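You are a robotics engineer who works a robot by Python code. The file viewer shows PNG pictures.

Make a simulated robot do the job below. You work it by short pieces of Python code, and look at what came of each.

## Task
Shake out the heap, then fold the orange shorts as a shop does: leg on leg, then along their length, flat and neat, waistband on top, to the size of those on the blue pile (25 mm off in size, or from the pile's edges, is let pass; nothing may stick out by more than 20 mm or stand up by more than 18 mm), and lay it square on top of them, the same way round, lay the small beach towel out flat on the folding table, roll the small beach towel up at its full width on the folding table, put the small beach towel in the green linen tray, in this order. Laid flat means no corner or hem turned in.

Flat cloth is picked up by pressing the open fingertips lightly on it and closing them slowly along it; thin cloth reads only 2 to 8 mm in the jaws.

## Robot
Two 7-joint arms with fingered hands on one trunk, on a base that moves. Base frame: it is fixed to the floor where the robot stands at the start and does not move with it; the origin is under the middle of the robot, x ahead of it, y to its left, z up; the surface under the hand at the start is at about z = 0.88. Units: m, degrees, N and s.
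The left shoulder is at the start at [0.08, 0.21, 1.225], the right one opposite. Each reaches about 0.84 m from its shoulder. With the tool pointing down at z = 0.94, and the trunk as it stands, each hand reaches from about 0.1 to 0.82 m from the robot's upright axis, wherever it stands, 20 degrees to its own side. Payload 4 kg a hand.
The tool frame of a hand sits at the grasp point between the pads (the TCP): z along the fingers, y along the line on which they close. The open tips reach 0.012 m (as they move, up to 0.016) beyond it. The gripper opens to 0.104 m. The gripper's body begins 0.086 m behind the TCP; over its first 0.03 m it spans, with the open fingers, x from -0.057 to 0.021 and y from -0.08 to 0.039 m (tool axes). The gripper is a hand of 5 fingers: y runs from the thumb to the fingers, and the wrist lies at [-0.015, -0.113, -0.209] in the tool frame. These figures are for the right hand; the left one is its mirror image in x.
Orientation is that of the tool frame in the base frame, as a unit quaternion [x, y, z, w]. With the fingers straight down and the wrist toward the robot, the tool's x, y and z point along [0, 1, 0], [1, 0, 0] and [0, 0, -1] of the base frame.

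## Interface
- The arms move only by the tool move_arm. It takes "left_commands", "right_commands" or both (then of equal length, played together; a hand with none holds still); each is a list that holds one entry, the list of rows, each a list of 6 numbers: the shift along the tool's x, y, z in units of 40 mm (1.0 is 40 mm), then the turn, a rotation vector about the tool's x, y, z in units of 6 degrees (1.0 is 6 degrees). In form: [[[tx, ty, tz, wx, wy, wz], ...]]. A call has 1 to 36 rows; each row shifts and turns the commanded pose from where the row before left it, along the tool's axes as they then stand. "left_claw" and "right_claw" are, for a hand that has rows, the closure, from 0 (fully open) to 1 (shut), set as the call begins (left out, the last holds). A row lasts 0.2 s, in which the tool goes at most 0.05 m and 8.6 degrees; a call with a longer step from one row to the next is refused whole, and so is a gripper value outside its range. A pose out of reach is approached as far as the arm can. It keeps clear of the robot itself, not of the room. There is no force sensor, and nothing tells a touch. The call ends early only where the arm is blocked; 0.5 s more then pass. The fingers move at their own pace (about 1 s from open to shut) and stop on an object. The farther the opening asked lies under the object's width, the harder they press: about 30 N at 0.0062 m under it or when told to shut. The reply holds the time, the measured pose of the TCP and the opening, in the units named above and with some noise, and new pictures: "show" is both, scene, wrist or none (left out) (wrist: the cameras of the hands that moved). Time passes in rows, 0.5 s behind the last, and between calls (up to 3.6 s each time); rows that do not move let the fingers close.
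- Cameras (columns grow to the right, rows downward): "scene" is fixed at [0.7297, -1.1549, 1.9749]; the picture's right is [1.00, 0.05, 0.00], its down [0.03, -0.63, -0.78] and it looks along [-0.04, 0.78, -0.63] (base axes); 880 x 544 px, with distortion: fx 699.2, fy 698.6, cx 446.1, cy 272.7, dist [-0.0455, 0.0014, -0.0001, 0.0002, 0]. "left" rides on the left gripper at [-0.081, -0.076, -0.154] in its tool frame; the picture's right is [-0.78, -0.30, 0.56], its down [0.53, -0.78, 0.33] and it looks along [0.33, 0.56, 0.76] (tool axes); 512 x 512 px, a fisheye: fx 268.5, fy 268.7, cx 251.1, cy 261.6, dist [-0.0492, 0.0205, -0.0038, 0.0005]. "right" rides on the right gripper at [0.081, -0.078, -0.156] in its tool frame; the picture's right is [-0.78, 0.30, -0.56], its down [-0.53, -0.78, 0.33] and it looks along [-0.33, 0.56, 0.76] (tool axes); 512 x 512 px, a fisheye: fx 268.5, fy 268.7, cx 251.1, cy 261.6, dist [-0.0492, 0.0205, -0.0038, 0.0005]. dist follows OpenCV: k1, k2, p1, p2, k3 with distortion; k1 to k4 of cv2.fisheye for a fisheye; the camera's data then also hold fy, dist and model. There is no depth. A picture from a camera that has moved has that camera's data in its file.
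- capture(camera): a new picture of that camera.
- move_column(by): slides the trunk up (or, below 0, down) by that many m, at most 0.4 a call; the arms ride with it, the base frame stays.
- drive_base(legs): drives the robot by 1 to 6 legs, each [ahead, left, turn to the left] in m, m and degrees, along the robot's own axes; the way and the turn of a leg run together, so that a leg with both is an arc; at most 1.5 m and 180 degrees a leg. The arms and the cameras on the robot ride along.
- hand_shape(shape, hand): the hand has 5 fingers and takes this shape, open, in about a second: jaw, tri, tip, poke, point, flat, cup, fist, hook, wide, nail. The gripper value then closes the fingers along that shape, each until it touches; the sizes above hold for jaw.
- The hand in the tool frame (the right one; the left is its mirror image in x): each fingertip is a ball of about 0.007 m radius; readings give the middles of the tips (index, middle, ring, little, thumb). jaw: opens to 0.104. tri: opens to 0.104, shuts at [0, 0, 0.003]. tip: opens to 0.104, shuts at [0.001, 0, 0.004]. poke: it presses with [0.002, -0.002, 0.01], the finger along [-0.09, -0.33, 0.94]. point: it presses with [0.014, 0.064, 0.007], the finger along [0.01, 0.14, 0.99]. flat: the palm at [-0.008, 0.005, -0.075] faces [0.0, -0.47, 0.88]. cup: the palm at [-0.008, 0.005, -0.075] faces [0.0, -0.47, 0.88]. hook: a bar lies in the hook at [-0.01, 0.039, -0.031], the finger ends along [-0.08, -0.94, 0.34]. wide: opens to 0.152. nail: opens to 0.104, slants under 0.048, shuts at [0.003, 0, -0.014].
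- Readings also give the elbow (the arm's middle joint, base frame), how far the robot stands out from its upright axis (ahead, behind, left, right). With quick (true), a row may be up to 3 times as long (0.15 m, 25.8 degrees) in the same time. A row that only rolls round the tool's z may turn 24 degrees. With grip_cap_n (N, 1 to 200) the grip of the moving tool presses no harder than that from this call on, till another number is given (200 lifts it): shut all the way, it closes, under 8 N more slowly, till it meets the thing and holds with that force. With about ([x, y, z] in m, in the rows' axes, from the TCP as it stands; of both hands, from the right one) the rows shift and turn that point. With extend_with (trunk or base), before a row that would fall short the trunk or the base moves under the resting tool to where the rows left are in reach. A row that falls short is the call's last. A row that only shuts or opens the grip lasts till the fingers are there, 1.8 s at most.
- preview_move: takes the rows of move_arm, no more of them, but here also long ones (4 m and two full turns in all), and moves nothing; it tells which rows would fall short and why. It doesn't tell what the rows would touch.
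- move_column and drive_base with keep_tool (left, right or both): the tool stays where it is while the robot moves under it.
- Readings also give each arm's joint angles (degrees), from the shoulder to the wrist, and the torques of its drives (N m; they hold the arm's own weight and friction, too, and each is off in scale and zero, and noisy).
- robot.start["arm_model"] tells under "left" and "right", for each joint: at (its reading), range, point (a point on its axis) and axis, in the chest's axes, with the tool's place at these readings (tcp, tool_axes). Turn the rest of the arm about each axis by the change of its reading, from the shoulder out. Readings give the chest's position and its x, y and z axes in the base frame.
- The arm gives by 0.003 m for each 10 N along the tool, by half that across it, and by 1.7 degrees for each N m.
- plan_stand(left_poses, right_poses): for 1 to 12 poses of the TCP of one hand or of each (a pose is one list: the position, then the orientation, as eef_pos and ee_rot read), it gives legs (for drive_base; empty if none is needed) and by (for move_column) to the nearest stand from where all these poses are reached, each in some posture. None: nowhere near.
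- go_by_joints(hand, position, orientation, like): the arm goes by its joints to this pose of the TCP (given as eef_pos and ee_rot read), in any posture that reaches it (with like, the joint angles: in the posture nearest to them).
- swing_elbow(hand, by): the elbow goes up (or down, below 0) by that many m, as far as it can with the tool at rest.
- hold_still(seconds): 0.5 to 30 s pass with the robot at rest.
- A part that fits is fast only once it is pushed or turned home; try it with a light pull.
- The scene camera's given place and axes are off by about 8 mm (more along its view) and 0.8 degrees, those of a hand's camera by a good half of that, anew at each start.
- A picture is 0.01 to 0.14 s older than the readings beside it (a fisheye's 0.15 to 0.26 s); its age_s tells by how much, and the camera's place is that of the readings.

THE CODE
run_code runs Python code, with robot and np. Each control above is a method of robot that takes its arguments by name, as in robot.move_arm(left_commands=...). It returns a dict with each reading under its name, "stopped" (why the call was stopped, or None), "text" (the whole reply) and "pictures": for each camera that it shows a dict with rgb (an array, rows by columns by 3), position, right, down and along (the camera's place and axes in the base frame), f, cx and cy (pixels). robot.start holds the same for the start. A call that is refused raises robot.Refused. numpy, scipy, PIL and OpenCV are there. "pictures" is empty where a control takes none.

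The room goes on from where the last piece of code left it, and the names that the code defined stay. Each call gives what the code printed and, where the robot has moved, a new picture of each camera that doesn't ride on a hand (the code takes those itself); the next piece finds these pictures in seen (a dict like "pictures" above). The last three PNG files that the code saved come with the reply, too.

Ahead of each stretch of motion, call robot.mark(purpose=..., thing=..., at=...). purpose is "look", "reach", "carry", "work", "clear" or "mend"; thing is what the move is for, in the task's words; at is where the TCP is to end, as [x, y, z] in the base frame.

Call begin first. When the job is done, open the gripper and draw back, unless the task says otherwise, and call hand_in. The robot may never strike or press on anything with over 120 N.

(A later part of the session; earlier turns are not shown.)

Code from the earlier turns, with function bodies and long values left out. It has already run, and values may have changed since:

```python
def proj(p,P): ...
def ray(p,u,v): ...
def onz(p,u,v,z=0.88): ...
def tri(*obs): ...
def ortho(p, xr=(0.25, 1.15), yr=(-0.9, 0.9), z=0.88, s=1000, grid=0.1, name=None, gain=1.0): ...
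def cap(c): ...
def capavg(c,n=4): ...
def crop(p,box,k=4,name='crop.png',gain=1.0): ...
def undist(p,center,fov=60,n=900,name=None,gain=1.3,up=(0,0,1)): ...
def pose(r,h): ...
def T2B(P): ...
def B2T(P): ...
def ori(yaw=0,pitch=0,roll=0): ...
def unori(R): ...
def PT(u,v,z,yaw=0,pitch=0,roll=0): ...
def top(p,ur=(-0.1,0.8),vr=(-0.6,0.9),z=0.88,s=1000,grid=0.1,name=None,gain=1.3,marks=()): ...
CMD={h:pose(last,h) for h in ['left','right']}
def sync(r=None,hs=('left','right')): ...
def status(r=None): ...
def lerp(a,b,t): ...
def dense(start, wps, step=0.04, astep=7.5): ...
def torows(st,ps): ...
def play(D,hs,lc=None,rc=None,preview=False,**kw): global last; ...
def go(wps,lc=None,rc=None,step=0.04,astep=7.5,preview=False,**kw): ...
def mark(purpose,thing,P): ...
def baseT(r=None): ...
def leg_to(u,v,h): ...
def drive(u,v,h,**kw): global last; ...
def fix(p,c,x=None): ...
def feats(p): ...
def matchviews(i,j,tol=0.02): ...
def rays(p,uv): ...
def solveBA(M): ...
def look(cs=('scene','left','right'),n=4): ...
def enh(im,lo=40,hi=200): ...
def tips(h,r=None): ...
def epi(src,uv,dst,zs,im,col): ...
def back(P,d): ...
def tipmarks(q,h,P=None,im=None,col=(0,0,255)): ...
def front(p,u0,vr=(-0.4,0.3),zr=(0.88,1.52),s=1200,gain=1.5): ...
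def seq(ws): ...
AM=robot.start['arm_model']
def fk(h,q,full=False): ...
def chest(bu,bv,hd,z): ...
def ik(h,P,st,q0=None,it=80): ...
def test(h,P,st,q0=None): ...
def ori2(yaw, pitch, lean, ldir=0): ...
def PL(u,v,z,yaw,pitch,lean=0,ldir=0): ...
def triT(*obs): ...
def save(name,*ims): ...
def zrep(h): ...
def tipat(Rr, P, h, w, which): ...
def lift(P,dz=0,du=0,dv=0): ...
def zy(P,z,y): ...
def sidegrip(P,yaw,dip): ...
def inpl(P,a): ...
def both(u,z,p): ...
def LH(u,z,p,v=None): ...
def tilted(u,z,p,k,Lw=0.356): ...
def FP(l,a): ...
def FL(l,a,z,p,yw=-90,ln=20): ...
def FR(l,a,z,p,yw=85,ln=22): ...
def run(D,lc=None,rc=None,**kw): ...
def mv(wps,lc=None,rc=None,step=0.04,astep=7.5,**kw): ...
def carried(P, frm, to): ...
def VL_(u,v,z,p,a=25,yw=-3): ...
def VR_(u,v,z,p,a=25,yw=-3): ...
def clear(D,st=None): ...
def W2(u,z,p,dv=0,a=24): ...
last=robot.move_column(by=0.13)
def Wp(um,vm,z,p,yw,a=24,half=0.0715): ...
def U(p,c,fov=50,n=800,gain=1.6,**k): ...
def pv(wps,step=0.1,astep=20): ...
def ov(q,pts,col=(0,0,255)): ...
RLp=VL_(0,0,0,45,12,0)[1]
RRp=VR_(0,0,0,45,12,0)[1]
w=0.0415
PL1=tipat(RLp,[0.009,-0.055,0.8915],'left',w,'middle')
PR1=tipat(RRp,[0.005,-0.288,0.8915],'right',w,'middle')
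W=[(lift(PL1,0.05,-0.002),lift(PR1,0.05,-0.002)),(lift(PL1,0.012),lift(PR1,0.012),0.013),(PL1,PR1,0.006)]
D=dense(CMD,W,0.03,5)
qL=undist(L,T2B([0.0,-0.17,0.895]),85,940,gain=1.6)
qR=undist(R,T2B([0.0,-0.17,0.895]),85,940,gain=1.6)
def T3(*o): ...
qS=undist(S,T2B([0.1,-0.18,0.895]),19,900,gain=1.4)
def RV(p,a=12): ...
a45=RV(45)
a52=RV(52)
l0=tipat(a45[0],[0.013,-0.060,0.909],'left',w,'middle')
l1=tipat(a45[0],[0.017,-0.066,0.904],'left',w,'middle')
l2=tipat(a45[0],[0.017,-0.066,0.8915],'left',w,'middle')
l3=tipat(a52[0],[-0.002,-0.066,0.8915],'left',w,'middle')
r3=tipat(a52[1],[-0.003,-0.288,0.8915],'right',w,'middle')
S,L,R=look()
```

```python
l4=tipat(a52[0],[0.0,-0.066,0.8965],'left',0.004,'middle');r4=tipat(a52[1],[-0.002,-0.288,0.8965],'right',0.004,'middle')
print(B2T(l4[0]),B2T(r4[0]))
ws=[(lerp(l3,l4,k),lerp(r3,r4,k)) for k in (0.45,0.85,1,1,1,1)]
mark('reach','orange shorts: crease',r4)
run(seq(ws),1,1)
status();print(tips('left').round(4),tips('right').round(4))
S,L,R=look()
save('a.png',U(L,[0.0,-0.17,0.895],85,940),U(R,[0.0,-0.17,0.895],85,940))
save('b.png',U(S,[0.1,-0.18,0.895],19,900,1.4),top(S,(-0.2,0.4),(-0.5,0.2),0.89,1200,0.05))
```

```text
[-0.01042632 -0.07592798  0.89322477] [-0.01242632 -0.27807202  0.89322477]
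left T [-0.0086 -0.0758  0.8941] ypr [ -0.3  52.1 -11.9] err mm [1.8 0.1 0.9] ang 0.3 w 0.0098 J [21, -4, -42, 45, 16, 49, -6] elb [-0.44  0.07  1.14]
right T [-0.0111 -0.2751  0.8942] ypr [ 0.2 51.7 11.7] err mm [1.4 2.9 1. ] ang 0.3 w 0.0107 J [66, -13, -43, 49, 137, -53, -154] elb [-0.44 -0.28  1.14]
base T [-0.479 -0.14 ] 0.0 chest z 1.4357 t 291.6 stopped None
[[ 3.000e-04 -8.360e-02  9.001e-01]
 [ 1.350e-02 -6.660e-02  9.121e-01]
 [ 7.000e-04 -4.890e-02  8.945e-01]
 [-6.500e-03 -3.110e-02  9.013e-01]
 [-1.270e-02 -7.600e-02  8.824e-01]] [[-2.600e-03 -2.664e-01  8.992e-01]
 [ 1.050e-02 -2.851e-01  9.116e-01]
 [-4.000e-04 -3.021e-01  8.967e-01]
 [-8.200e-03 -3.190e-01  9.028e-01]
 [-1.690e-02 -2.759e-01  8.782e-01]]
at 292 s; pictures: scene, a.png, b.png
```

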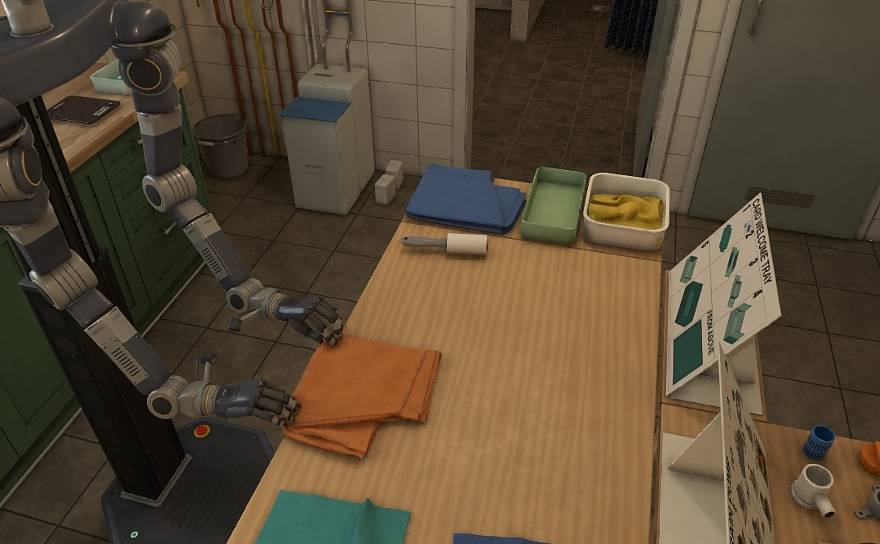

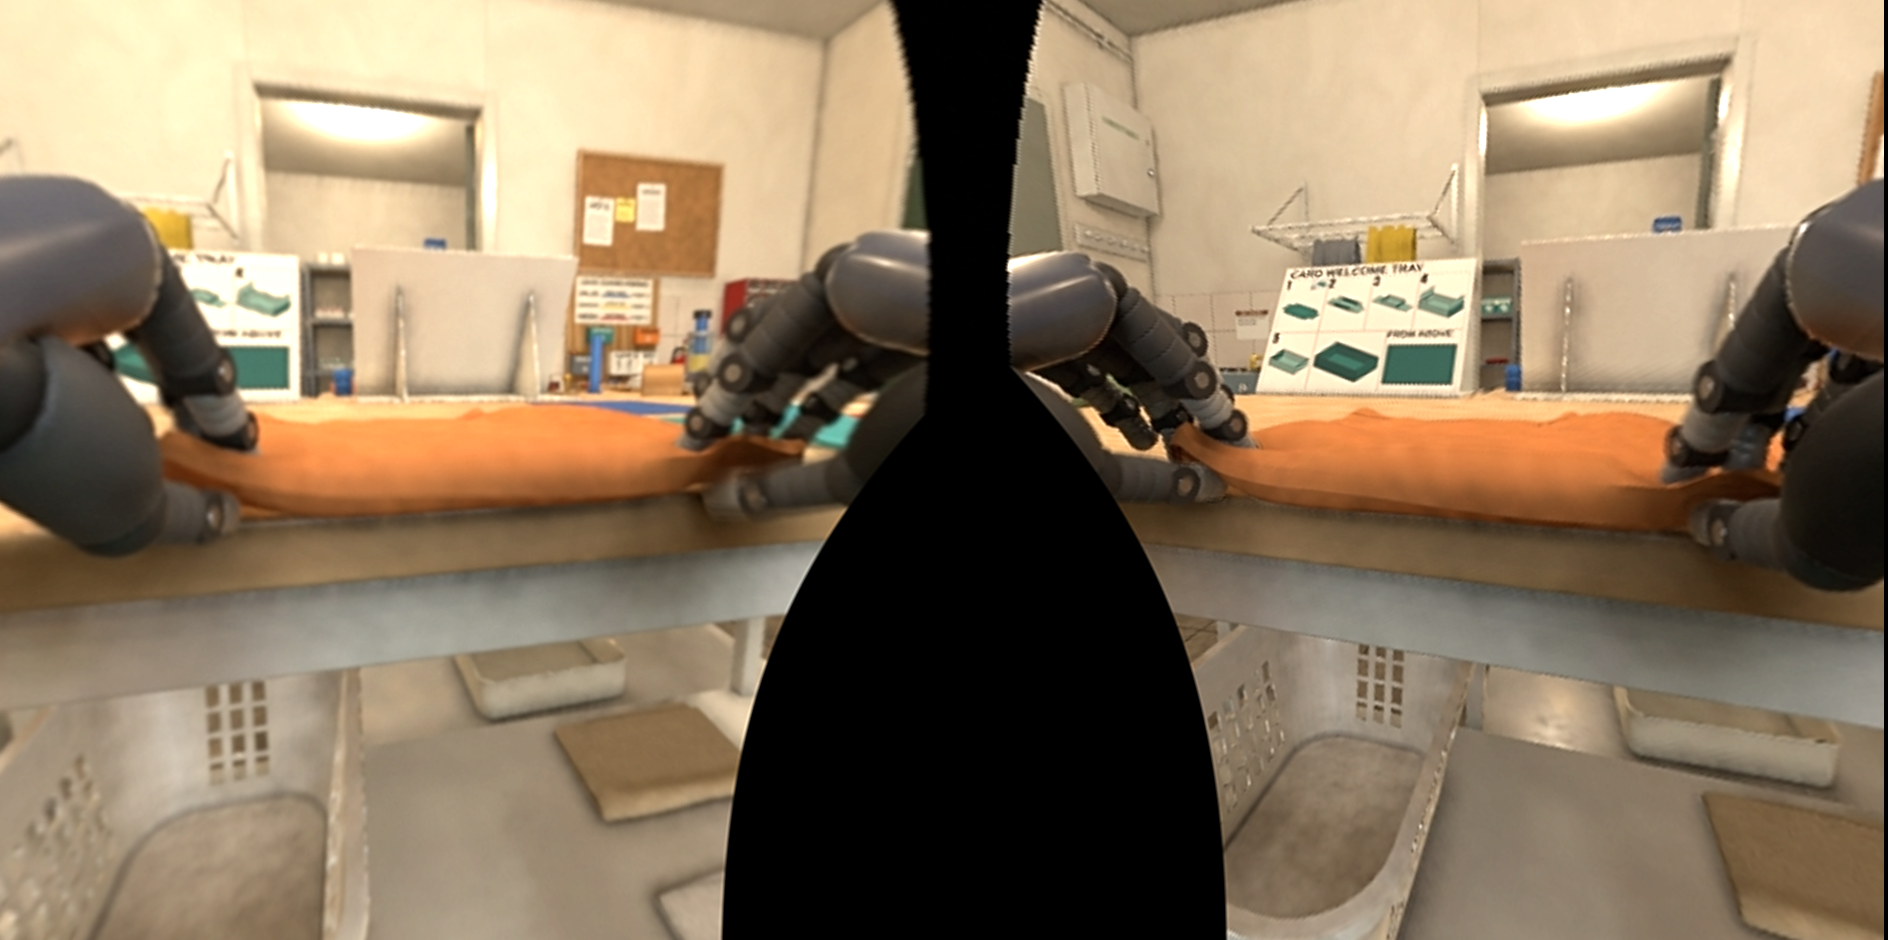

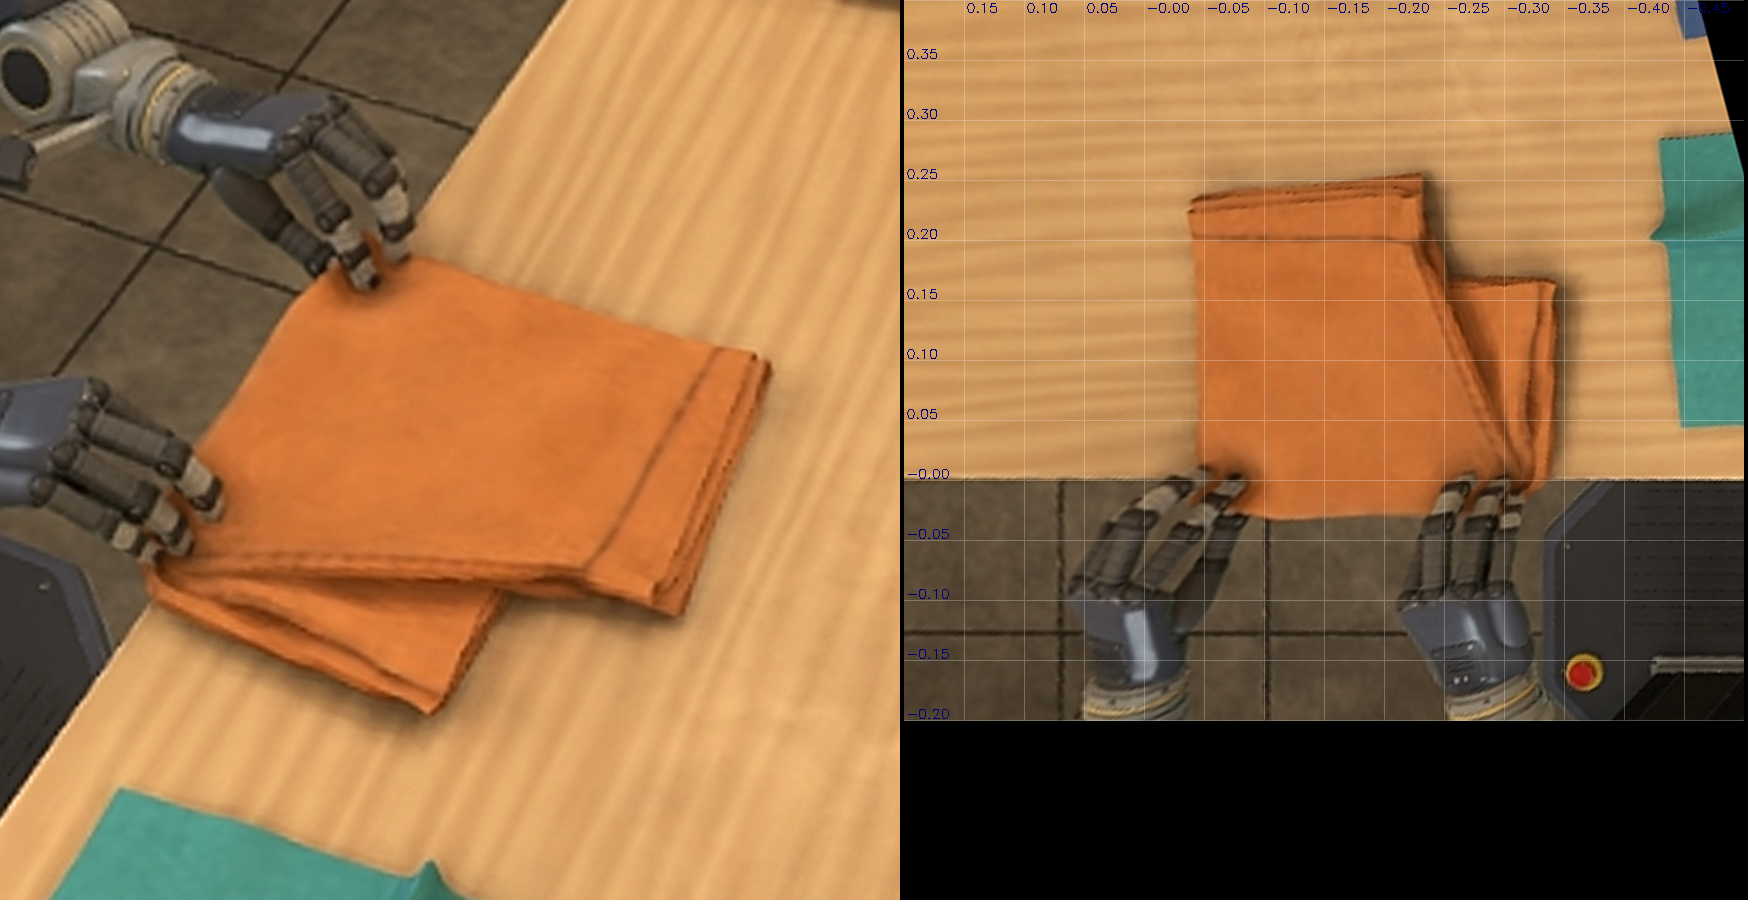

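```python
def ft(h):
    P=pose(last,h);t=np.array(last[h+'_fingertips'])
    return P[1].inv().apply(t-P[0]).round(4).tolist()
print(ft('left'),ft('right'))
last=robot.hold_still(seconds=0.5)
status();print(ft('left'),ft('right'))
print(last['text'][:1500])
```

```text
[[0.0286, -0.9722, 0.1968], [0.0512, -0.9646, 0.203], [0.0379, -0.9536, 0.2251], [0.0461, -0.9552, 0.2437], [0.0113, -0.9656, 0.2107]] [[0.1447, -0.9595, 0.2537], [0.1614, -0.9742, 0.2402], [0.1419, -0.9843, 0.228], [0.1395, -1.0034, 0.2245], [0.1191, -0.9622, 0.2452]]
left T [-0.0086 -0.0764  0.8939] ypr [ -0.2  52.2 -12.1] err mm [ 1.8 -0.5  0.7] ang 0.3 w 0.0038 J [21, -4, -42, 45, 15, 49, -6] elb [-0.44  0.07  1.14]
right T [-0.0116 -0.275   0.8947] ypr [ 0.  52.1 12.1] err mm [0.8 3.  1.5] ang 0.1 w 0.0035 J [66, -13, -43, 49, 137, -53, -154] elb [-0.44 -0.28  1.15]
base T [-0.48 -0.14] 0.0 chest z 1.4357 t 293.3 stopped None
[[0.0301, -0.9722, 0.1943], [0.044, -0.9648, 0.2061], [0.0422, -0.9549, 0.2231], [0.0488, -0.9559, 0.2401], [0.0197, -0.9674, 0.2081]] [[0.1423, -0.9605, 0.2487], [0.1472, -0.9761, 0.2358], [0.1413, -0.9859, 0.2237], [0.1367, -1.0049, 0.2197], [0.1261, -0.967, 0.2423]]
clock: 293.3
left_eef_pos: [0.4256, -0.0729, 0.8939]
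left_ee_rot: [0.724, 0.524, 0.201, 0.4]
left_gripper_width: 0.0038
left_shape: jaw
left_fingertips: [[-0.007, 0.0096, 0.0052], [0.011, 0.0171, 0.0021], [0.0283, 0.0079, 0.0], [0.0423, 0.0078, -0.0118], [0.0019, -0.0057, 0.002]]
left_joint angles: [21.0, -3.9, -42.4, 45.2, 15.4, 48.9, -5.6]
left_joint torques: [0.4, 1.78, 1.11, 4.08, 0.09, 0.79, -0.3]
left_elbow: [0.0365, 0.1597, 1.1385]
right_eef_pos: [0.381, -0.2665, 0.8947]
right_ee_rot: [0.666, 0.598, 0.348, 0.28]
right_gripper_width: 0.0035
right_shape: jaw
right_fingertips: [[0.0081, 0.0087, 0.006], [-0.0114, 0.015, 0.0021], [-0.0272, 0.0099, 0.0008], [-0.042, 0.0076, -0.0123], [-0.0016, -0.0068, 0.0026]]
right_joint angles: [66.2, -12.8, -42.8, 48.9, 137.0, -53.3, -154.2]
right_joint torques: [0.48, 0.04, 0.21, 3.07, 0.15, -0.36, -0.05]
right_elbow: [-0.0415, -0.1817, 1.1454]
trunk travel left (down, up): [-0.81, 0.03]
robot x, y, heading: [-0.0483, -0.0365, -12.1]
stands out: [0.498, 0.27, 0.294, 0.295]
chest position: [-0.0465, -0.0364, 1.4357]
chest axes: [[0.9781, -0.2083, -0.0005], [0.2083, 0.9781, -0.0001], [0.0005, 0.0, 1.0]]
at 293 s; pictures: scene
```

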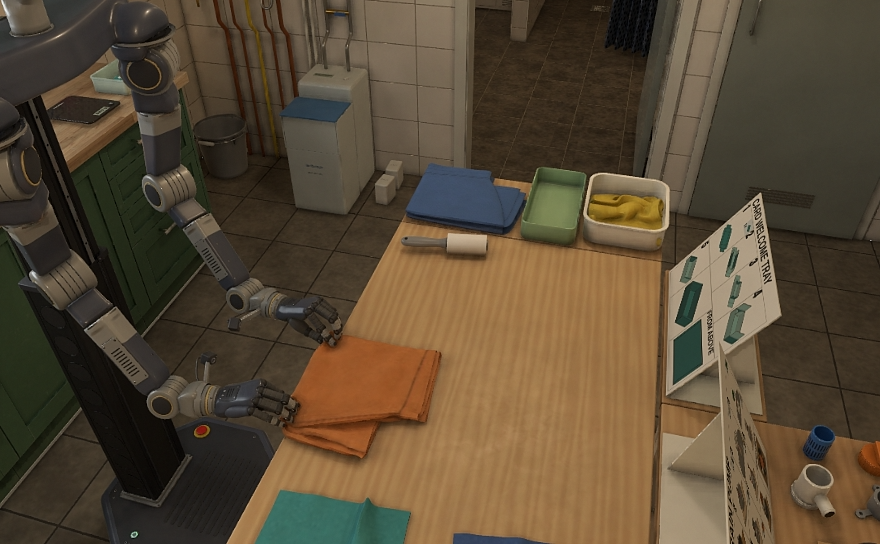

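```python
print([B2T(onz(S,x,y,0.0)).round(2).tolist() for x,y in [(345,212),(295,208),(388,205),(403,188),(222,178),(222,255),(120,335)]])
def Gp(um,vm,z,p,yw,a=12,half=0.0995): return Wp(um,vm,z,p,yw,a,half)
path=[Gp(0.135,0.70,1.19,12,88),Gp(0.135,0.62,1.09,15,88),Gp(0.135,0.53,1.0,22,88),Gp(0.135,0.448,0.93,28,88),Gp(0.135,0.40,0.97,20,88)]
res=[]
for bu in (-0.32,-0.36):
  for bv in (0.0,0.1,0.2,0.3):
    for hd in (45,60,75,90):
      for cz in (1.35,1.44):
        ok=True;info=[]
        for i,h in enumerate(['left','right']):
            q=np.array([20,10,-35,90,10,-50,10.]);qs=[];me=0
            for P in path:
                q,e,pts=ik(h,P[i],(bu,bv,hd,cz),q,60);me=max(me,e);qs.append(q)
            qs=np.array(qs);rg=np.array(AM[h]['range']);mg=np.minimum(qs-rg[:,0],rg[:,1]-qs).min()
            info.append((round(me*1000),round(mg),qs[0].round().astype(int).tolist(),qs[3].round().astype(int).tolist()))
        if max(x[0] for x in info)<2: res.append((min(x[1] for x in info),bu,bv,hd,cz,info))
for r in sorted(res,key=lambda x:-x[0])[:14]: print(r)
```

```text
[[-0.71, 1.62, 0.0], [-0.97, 1.59, 0.0], [-0.52, 1.74, 0.0], [-0.5, 1.91, 0.0], [-1.47, 1.76, 0.0], [-1.14, 1.14, 0.0], [-1.28, 0.55, 0.0]]
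(26, -0.32, 0.1, 75, 1.35, [(0, 26, [-34, 79, -33, 28, -5, -70, 67], [-56, 45, -50, 36, -33, -80, 116]), (0, 28, [32, 76, -18, 31, 55, -72, -34], [63, 24, -9, 60, 70, -77, -79])])
(16, -0.36, 0.2, 60, 1.35, [(0, 16, [-25, 66, -31, 58, -14, -93, 73], [-62, 47, -45, 30, -30, -92, 123]), (0, 25, [24, 77, -21, 31, 62, -74, -38], [57, 30, -14, 51, 74, -81, -84])])
(14, -0.32, 0.2, 75, 1.35, [(0, 18, [-36, 70, -35, 51, -9, -87, 72], [-69, 46, -49, 34, -29, -89, 121]), (0, 14, [43, 62, -16, 60, 54, -86, -28], [75, 20, -6, 65, 67, -91, -85])])
(12, -0.32, 0.2, 60, 1.44, [(0, 12, [-20, 51, -33, 68, -18, -88, 75], [-69, 44, -43, 14, -30, -82, 137]), (0, 33, [25, 62, -25, 43, 61, -68, -36], [56, 26, -17, 40, 78, -74, -99])])
(10, -0.32, 0.2, 60, 1.35, [(0, 10, [-20, 61, -32, 70, -14, -98, 70], [-55, 39, -48, 46, -34, -98, 121]), (0, 24, [24, 70, -23, 45, 59, -76, -29], [58, 22, -15, 63, 72, -81, -81])])
(7, -0.32, 0.2, 45, 1.44, [(0, 15, [-4, 41, -30, 84, -24, -94, 71], [-50, 33, -44, 34, -35, -94, 135]), (0, 7, [0, 78, -27, 9, 71, -59, -50], [32, 34, -18, 28, 86, -67, -101])])
(5, -0.32, 0.2, 90, 1.35, [(0, 19, [-53, 80, -37, 29, -4, -74, 73], [-83, 53, -52, 21, -25, -80, 122]), (0, 5, [60, 58, -6, 68, 50, -95, -32], [91, 23, 6, 61, 62, -101, -90])])
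(5, -0.32, 0.3, 45, 1.44, [(0, 5, [-14, 38, -35, 91, -29, -106, 79], [-75, 47, -39, 7, -22, -92, 145]), (0, 30, [18, 59, -30, 50, 65, -71, -36], [49, 29, -22, 37, 81, -78, -102])])
(5, -0.32, 0.3, 60, 1.35, [(0, 5, [-29, 58, -35, 78, -18, -110, 76], [-74, 47, -44, 31, -27, -103, 129]), (0, 10, [36, 59, -20, 68, 59, -89, -26], [71, 20, -12, 65, 69, -96, -87])])
(5, -0.36, 0.2, 75, 1.35, [(0, 5, [-42, 77, -34, 35, -9, -80, 75], [-81, 58, -46, 7, -25, -78, 126]), (0, 16, [44, 68, -15, 49, 56, -84, -35], [75, 28, -6, 54, 68, -90, -87])])
(3, -0.32, 0.2, 45, 1.35, [(0, 3, [-5, 52, -29, 86, -20, -106, 65], [-40, 30, -47, 58, -39, -106, 120]), (0, 13, [1, 85, -26, 15, 66, -66, -41], [37, 29, -21, 54, 77, -72, -80])])
(3, -0.36, 0.3, 60, 1.35, [(0, 3, [-33, 63, -34, 66, -17, -105, 79], [-83, 59, -41, 5, -23, -90, 132]), (0, 13, [36, 64, -20, 57, 61, -87, -33], [69, 28, -12, 54, 71, -94, -89])])
(2, -0.36, 0.3, 45, 1.35, [(0, 2, [-19, 55, -32, 82, -24, -113, 74], [-65, 47, -39, 29, -28, -104, 130]), (0, 23, [16, 74, -26, 39, 66, -78, -37], [49, 33, -19, 48, 77, -84, -87])])
(1, -0.32, 0.3, 45, 1.35, [(0, 1, [-24, 48, -20, 92, -35, -114, 64], [-65, 38, -31, 43, -39, -110, 126]), (0, 21, [17, 68, -27, 52, 64, -79, -29], [52, 24, -21, 60, 75, -85, -84])])
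at 293 s; pictures: none, as the robot has not moved
```

```python
mid=(B2T(CMD['left'][0])+B2T(CMD['right'][0]))/2;print(mid,np.linalg.norm(CMD['left'][0]-CMD['right'][0]))
HALF=0.101
def Gp(um,vm,z,p,yw,a=12): return Wp(um,vm,z,p,yw,a,HALF)
W=[Gp(-0.008,-0.177,0.915,46,0),Gp(0.01,-0.177,0.975,26,0),Gp(0.06,-0.177,1.06,15,0),Gp(0.10,-0.177,1.15,10,0),Gp(0.10,-0.177,1.225,10,0)]
D=dense(CMD,W,0.022,5);print(len(D['left']));clear(D)
```

```text
[-0.01142632 -0.177       0.89322477] 0.20215394000300974
20
left least table clearance (np.float64(0.139), 'w7', [-0.17, -0.03, 0.95]) ik err 0.0422 end q [106, -65, -98, 105, -36, -59, -27]
right least table clearance (np.float64(0.14), 'w7', [-0.17, -0.32, 0.95]) ik err 0.0002 end q [32, 44, -47, 100, 25, -80, 31]
at 293 s; pictures: none, as the robot has not moved
```

```python
def trace(D,h,every=2,st=None):
    b_,h_=baseT();st=st or (*b_,h_,last['chest position'][2]);q=last[h+'_joint angles']
    for k,P in enumerate(D[h]):
        q,e,pts=ik(h,P,st,q,30)
        if k%every==every-1 or k==len(D[h])-1: print(h[0],k,B2T(P[0]).round(3),round(e*1000,1),q.round().astype(int).tolist(),pts[3].round(2))
trace(D,'left')
a={h+'_commands':[torows(CMD[h],D[h][:36])] for h in D}
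print(robot.preview_move(**a)['text'])
W2_=[Gp(-0.008,-0.177,0.915,46,0),Gp(-0.005,-0.177,0.965,24,0),Gp(0.04,-0.177,1.03,12,0),Gp(0.10,-0.177,1.12,10,0),Gp(0.10,-0.177,1.225,10,0)]
D2=dense(CMD,W2_,0.022,3);trace(D2,'left')
```

```text
l 1 [-0.008 -0.076  0.915] 0.1 [21, -11, -35, 60, 7, 33, -3] [-0.47  0.05  1.14]
l 3 [ 0.001 -0.076  0.945] 0.1 [26, -14, -36, 77, 9, 9, -7] [-0.49  0.04  1.15]
l 5 [ 0.01  -0.076  0.975] 0.2 [47, -17, -51, 88, 4, -14, -7] [-0.48  0.01  1.15]
l 7 [ 0.03  -0.076  1.009] 0.1 [63, -13, -69, 93, -4, -29, 4] [-0.45  0.01  1.15]
l 9 [ 0.05  -0.076  1.043] 0.1 [94, -13, -101, 95, -5, -43, 4] [-0.42  0.    1.14]
l 11 [ 0.068 -0.076  1.078] 0.1 [106, -29, -102, 96, -8, -53, -11] [-0.38 -0.07  1.17]
l 13 [ 0.084 -0.076  1.114] 14.2 [106, -49, -90, 98, -18, -53, -28] [-0.36 -0.15  1.24]
l 15 [ 0.1   -0.076  1.15 ] 33.1 [106, -59, -90, 100, -27, -53, -30] [-0.35 -0.18  1.28]
l 17 [ 0.1   -0.076  1.188] 36.6 [106, -65, -92, 103, -33, -55, -31] [-0.35 -0.2   1.31]
l 19 [ 0.1   -0.076  1.225] 42.2 [106, -65, -98, 105, -36, -59, -27] [-0.35 -0.2   1.31]
every row is in reach
left fingertips at the last pose, as now bent (base frame): [[0.542, -0.107, 1.222], [0.553, -0.09, 1.224], [0.548, -0.071, 1.221], [0.55, -0.055, 1.229], [0.529, -0.094, 1.222]]
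right fingertips at the last pose, as now bent (base frame): [[0.501, -0.285, 1.222], [0.503, -0.306, 1.223], [0.496, -0.32, 1.22], [0.488, -0.336, 1.229], [0.484, -0.292, 1.221]]
l 1 [-0.008 -0.076  0.915] 0.1 [21, -11, -35, 60, 7, 33, -3] [-0.47  0.05  1.14]
l 3 [-0.007 -0.076  0.928] 0.1 [21, -13, -33, 69, 7, 21, -4] [-0.49  0.05  1.15]
l 5 [-0.006 -0.076  0.94 ] 0.1 [25, -15, -34, 77, 8, 9, -6] [-0.49  0.04  1.15]
l 7 [-0.006 -0.076  0.952] 0.1 [33, -17, -40, 83, 8, -3, -8] [-0.5   0.02  1.15]
l 9 [-0.005 -0.076  0.965] 0.1 [43, -18, -47, 88, 3, -15, -6] [-0.49  0.01  1.16]
l 11 [ 0.018 -0.076  0.998] 0.1 [59, -13, -66, 93, -5, -32, 6] [-0.46  0.02  1.14]
l 13 [ 0.04  -0.076  1.03 ] 0.2 [49, 15, -78, 94, -4, -50, 40] [-0.37  0.14  1.15]
l 15 [ 0.064 -0.076  1.066] 0.1 [39, 26, -72, 95, 3, -57, 44] [-0.32  0.16  1.16]
l 17 [ 0.088 -0.076  1.102] 0.1 [33, 34, -67, 93, 10, -62, 46] [-0.28  0.17  1.18]
l 19 [ 0.1   -0.076  1.141] 0.1 [29, 41, -64, 94, 15, -67, 46] [-0.25  0.18  1.2 ]
l 21 [ 0.1   -0.076  1.183] 0.1 [28, 46, -61, 96, 19, -74, 47] [-0.23  0.18  1.22]
l 23 [ 0.1   -0.076  1.225] 0.0 [25, 51, -57, 98, 23, -80, 47] [-0.2   0.18  1.24]
at 293 s; pictures: scene
```

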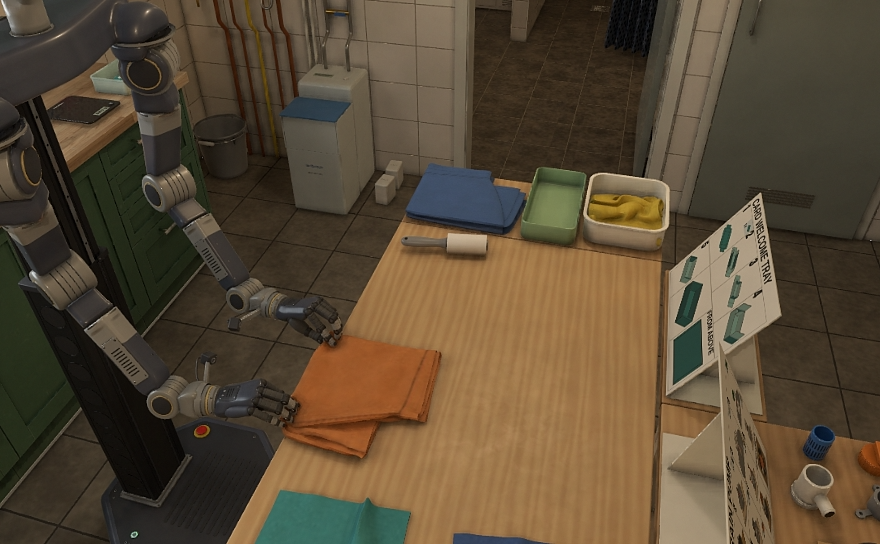

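```python
D2=dense(CMD,W2_,0.022,4.5);print(len(D2['left']))
mark('carry','orange shorts',W2_[-1][1])
run(D2)
status()
S,L,R=look()
save('a.png',L['rgb'],R['rgb'],U(S,[0.1,-0.18,1.1],22,700,1.3))
```

```text
21
left T [ 0.1013 -0.0786  1.2247] ypr [ -0.1  10.  -11.8] err mm [ 1.3 -2.6 -0.3] ang 0.2 w 0.0 J [25, 52, -57, 98, 23, -80, 48] elb [-0.2   0.18  1.24]
right T [ 0.1026 -0.2751  1.2261] ypr [-0.2  9.9 12. ] err mm [2.6 2.9 1.1] ang 0.2 w 0.003 J [33, 46, -49, 101, 26, -80, 33] elb [-0.23 -0.48  1.22]
base T [-0.48 -0.14] 0.0 chest z 1.435 t 298.3 stopped None
at 299 s; pictures: scene, a.png
```

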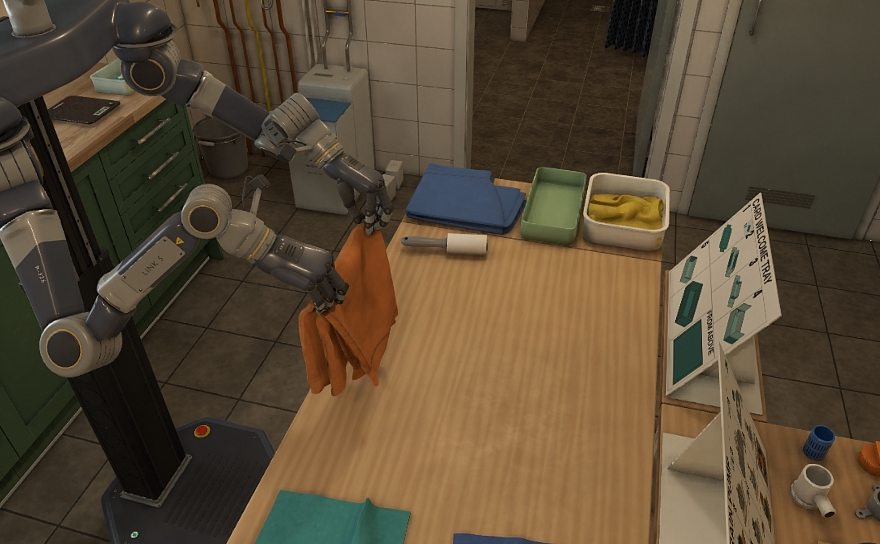

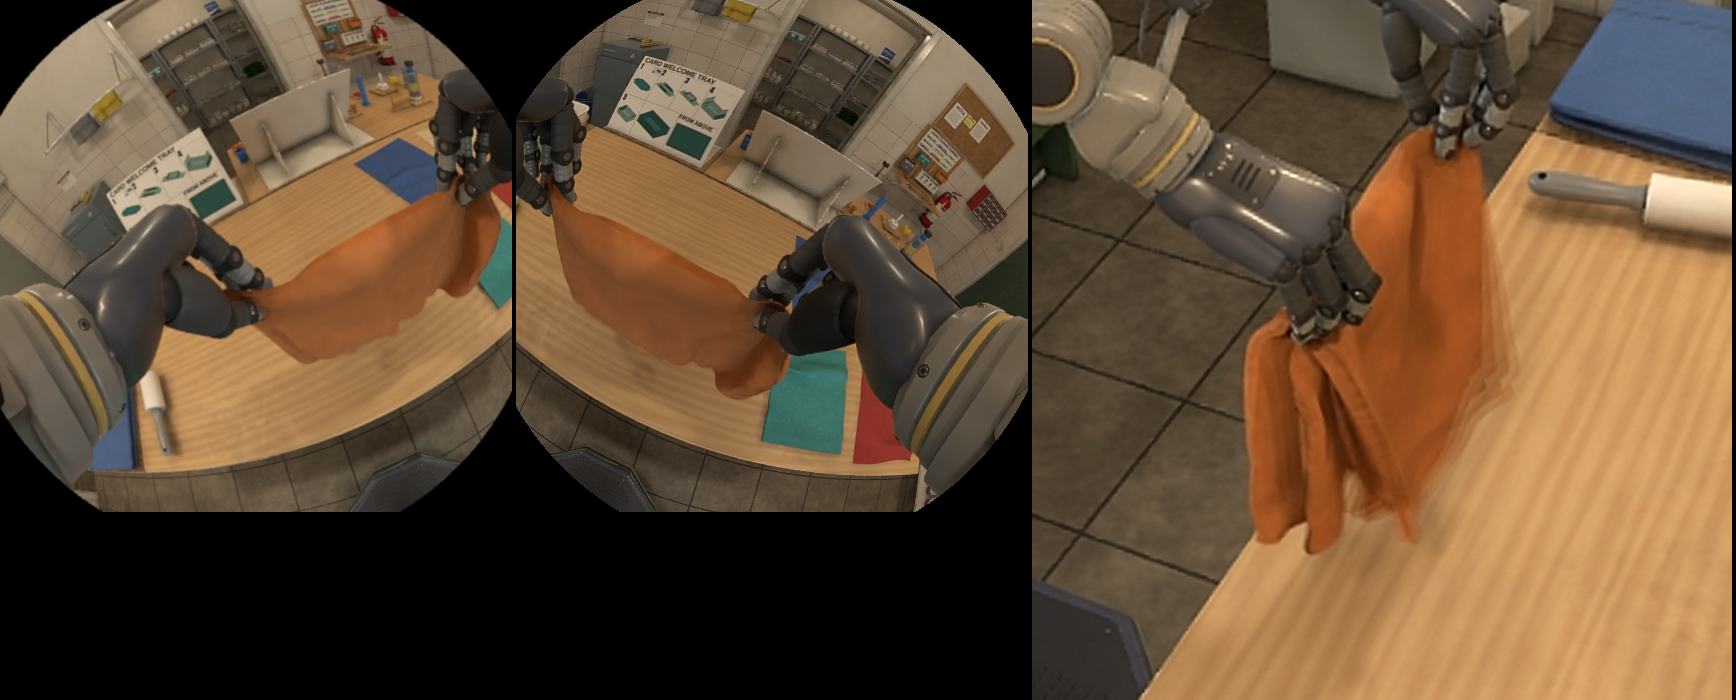

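```python
S,L,R=look(n=1)
save('a.png',U(L,[0.1,-0.2,1.15],95,940),U(R,[0.1,-0.2,1.15],95,940))
save('b.png',U(S,[0.1,-0.22,1.1],20,1000,1.5))
```

```text
at 300 s; pictures: a.png, b.png
```

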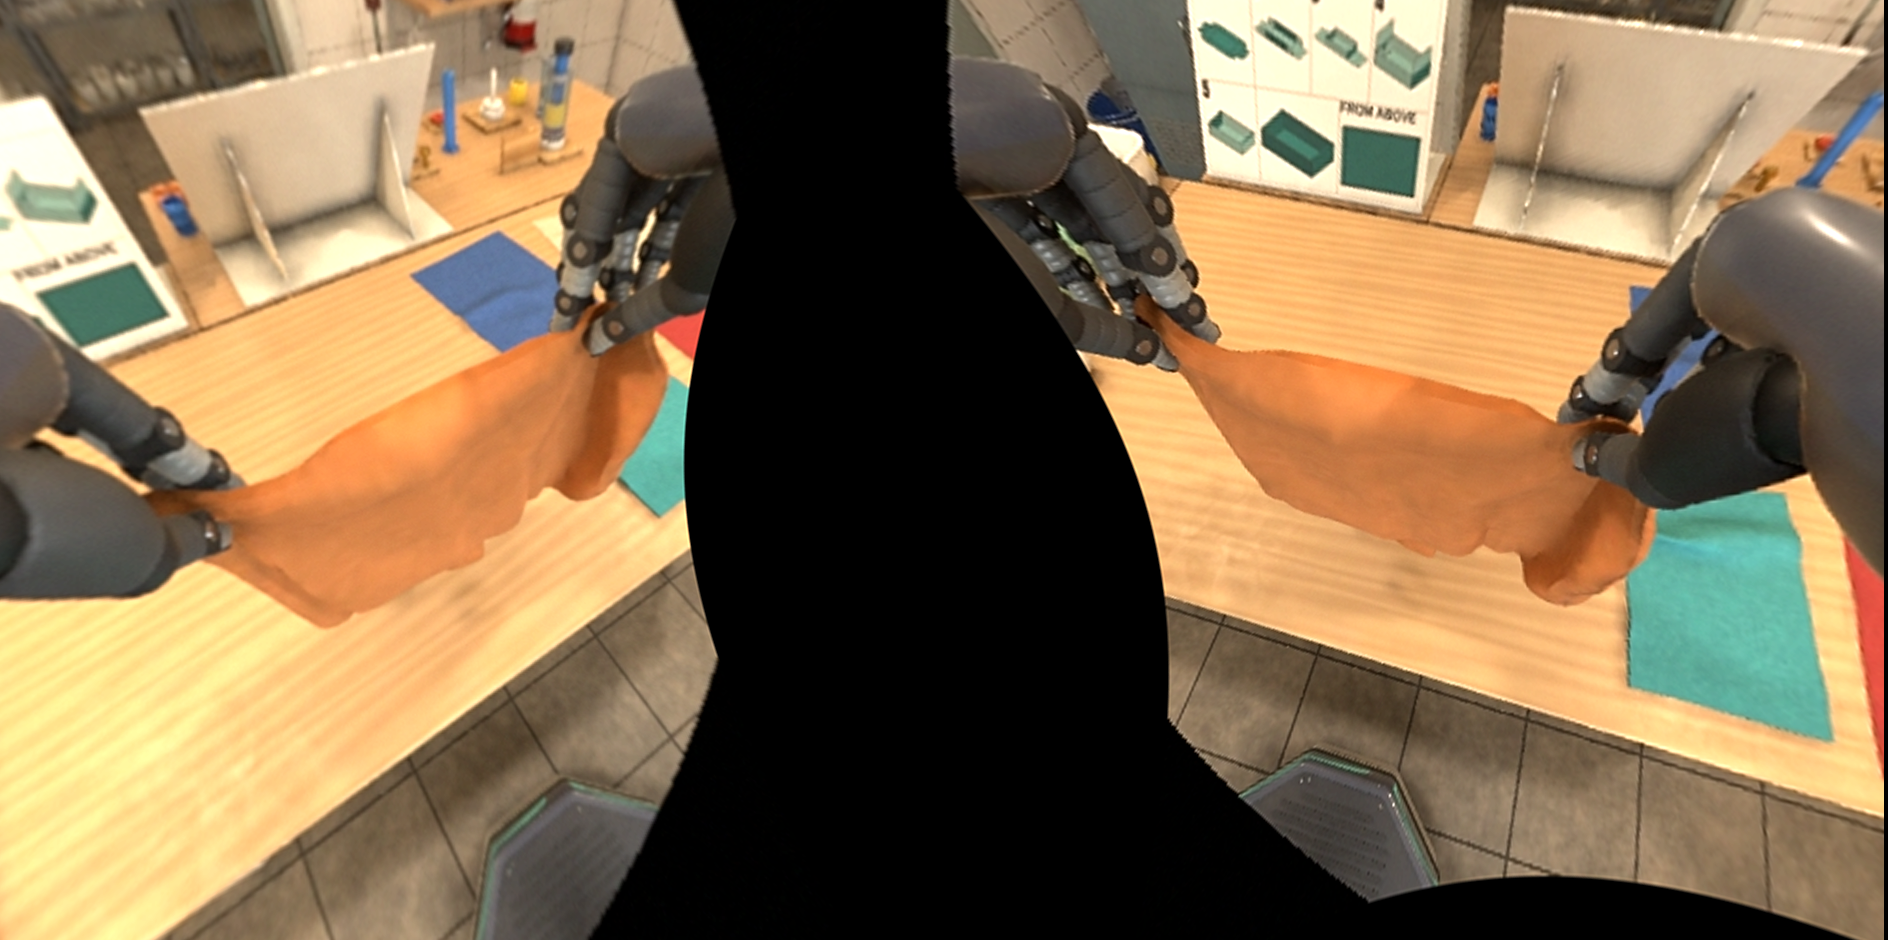

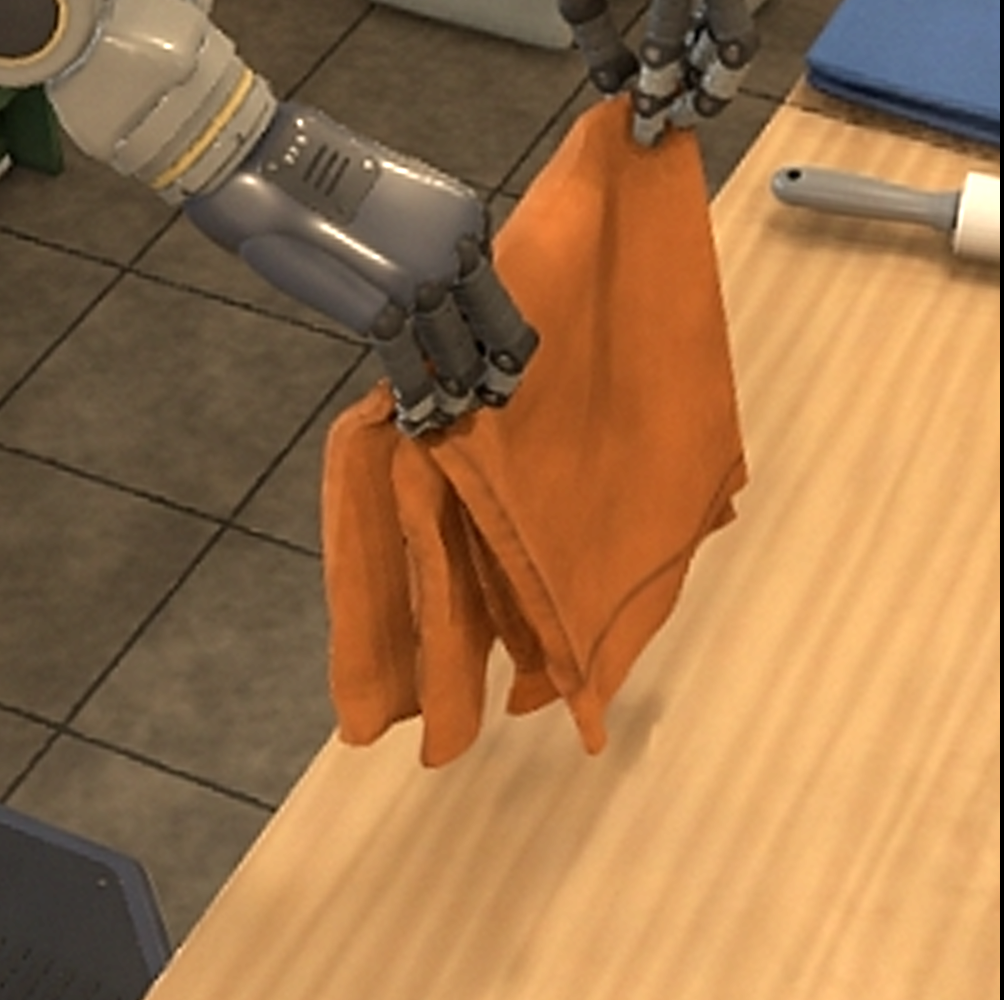

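```python
path=[Gp(0.135,0.74,1.2,14,88),Gp(0.135,0.66,1.085,18,88),Gp(0.135,0.55,1.02,22,88),Gp(0.135,0.456,0.928,30,88),Gp(0.135,0.41,0.97,30,88)]
res=[]
for bu in (-0.32,):
  for bv in (0.12,0.15,0.18,0.21):
    for hd in (56,62,68,74):
      for cz in (1.36,1.40,1.435):
        info=[]
        for i,h in enumerate(['left','right']):
            q=np.array(last[h+'_joint angles']);qs=[];me=0
            for P in path:
                q,e,pts=ik(h,P[i],(bu,bv,hd,cz),q,60);me=max(me,e);qs.append(q)
            qs=np.array(qs);rg=np.array(AM[h]['range']);mg=np.minimum(qs-rg[:,0],rg[:,1]-qs).min()
            info.append((round(me*1000),round(mg),qs[0].round().astype(int).tolist(),qs[3].round().astype(int).tolist()))
        if max(x[0] for x in info)<2: res.append((min(x[1] for x in info),bu,bv,hd,cz,info))
for r in sorted(res,key=lambda x:-x[0])[:12]: print(r)
```

```text
(21, -0.32, 0.15, 68, 1.4, [(0, 21, [-18, 72, -54, 46, 6, -76, 78], [-59, 46, -67, 25, -17, -83, 131]), (0, 23, [27, 76, -35, 25, 73, -62, -38], [69, 26, -30, 48, 86, -71, -92])])
(20, -0.32, 0.12, 74, 1.36, [(0, 21, [-28, 83, -53, 26, 11, -67, 72], [-55, 49, -71, 33, -17, -83, 125]), (0, 20, [31, 81, -32, 22, 71, -64, -37], [74, 25, -28, 57, 81, -73, -83])])
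(19, -0.32, 0.15, 74, 1.36, [(0, 19, [-27, 80, -53, 36, 10, -73, 75], [-59, 49, -70, 32, -16, -86, 126]), (0, 19, [37, 76, -33, 36, 70, -68, -31], [80, 23, -29, 59, 81, -77, -84])])
(19, -0.32, 0.18, 68, 1.4, [(0, 19, [-18, 70, -55, 52, 4, -81, 80], [-64, 47, -66, 23, -16, -85, 133]), (0, 23, [33, 71, -36, 38, 72, -64, -33], [74, 25, -31, 50, 84, -74, -92])])
(17, -0.32, 0.21, 68, 1.4, [(0, 17, [-19, 69, -55, 57, 3, -85, 82], [-70, 48, -65, 19, -13, -87, 134]), (0, 18, [38, 67, -37, 47, 71, -67, -30], [80, 24, -33, 51, 83, -78, -93])])
(16, -0.32, 0.21, 56, 1.435, [(0, 16, [-2, 59, -56, 71, -3, -90, 84], [-63, 44, -62, 18, -15, -88, 140]), (0, 25, [18, 72, -38, 27, 77, -59, -40], [56, 29, -32, 36, 92, -70, -101])])
(15, -0.32, 0.12, 74, 1.4, [(0, 15, [-29, 79, -53, 26, 9, -64, 75], [-64, 49, -68, 17, -16, -75, 131]), (0, 20, [31, 78, -33, 22, 72, -61, -40], [72, 26, -27, 47, 85, -70, -92])])
(15, -0.32, 0.15, 68, 1.36, [(0, 15, [-18, 76, -53, 46, 8, -79, 76], [-51, 46, -70, 38, -18, -90, 126]), (0, 24, [27, 80, -34, 26, 72, -65, -35], [71, 25, -30, 58, 82, -73, -83])])
(15, -0.32, 0.18, 62, 1.4, [(0, 15, [-10, 67, -54, 60, 3, -85, 80], [-56, 44, -66, 30, -18, -90, 133]), (0, 26, [23, 75, -36, 28, 74, -62, -37], [64, 26, -32, 48, 86, -71, -92])])
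(14, -0.32, 0.15, 74, 1.4, [(0, 14, [-27, 76, -54, 35, 8, -70, 77], [-68, 49, -67, 16, -15, -78, 132]), (0, 19, [37, 72, -34, 35, 71, -64, -34], [78, 25, -29, 49, 84, -74, -92])])
(14, -0.32, 0.18, 74, 1.36, [(0, 17, [-27, 78, -54, 43, 8, -79, 77], [-63, 49, -70, 31, -15, -88, 127]), (0, 14, [42, 71, -34, 46, 69, -71, -28], [85, 22, -30, 60, 80, -81, -85])])
(14, -0.32, 0.21, 62, 1.4, [(0, 14, [-11, 66, -55, 65, 2, -90, 82], [-62, 45, -65, 27, -15, -92, 134]), (0, 27, [29, 70, -38, 40, 73, -65, -33], [70, 25, -33, 50, 85, -75, -93])])
at 300 s; pictures: none, as the robot has not moved
```

```python
mark('carry','orange shorts',Gp(0.135,0.73,1.22,12,88)[1])
drive(-0.322,0.165,68)
status()
S,L,R=look(n=2)
save('a.png',L['rgb'],R['rgb'],U(S,[0.0,0.6,1.05],22,700,1.3))
save('b.png',top(L,(-0.1,0.5),(0.28,0.8),0.908,1500,0.05),top(R,(-0.1,0.5),(0.28,0.8),0.908,1500,0.05))
```

```text
left T [-0.1383  0.7186  1.226 ] ypr [ 66.3  10.1 -11.9] err mm [0. 0. 0.] ang 0.0 w 0.0 J [25, 52, -57, 98, 23, -80, 48] elb [-0.5   0.55  1.24]
right T [0.0429 0.6413 1.2246] ypr [66.4  9.7 12.1] err mm [0. 0. 0.] ang 0.0 w 0.003 J [33, 46, -49, 101, 26, -80, 33] elb [0.09 0.26 1.21]
base T [-0.315  0.162] 66.7 chest z 1.4345 t 303.9 stopped None
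at 304 s; pictures: scene, a.png, b.png
```

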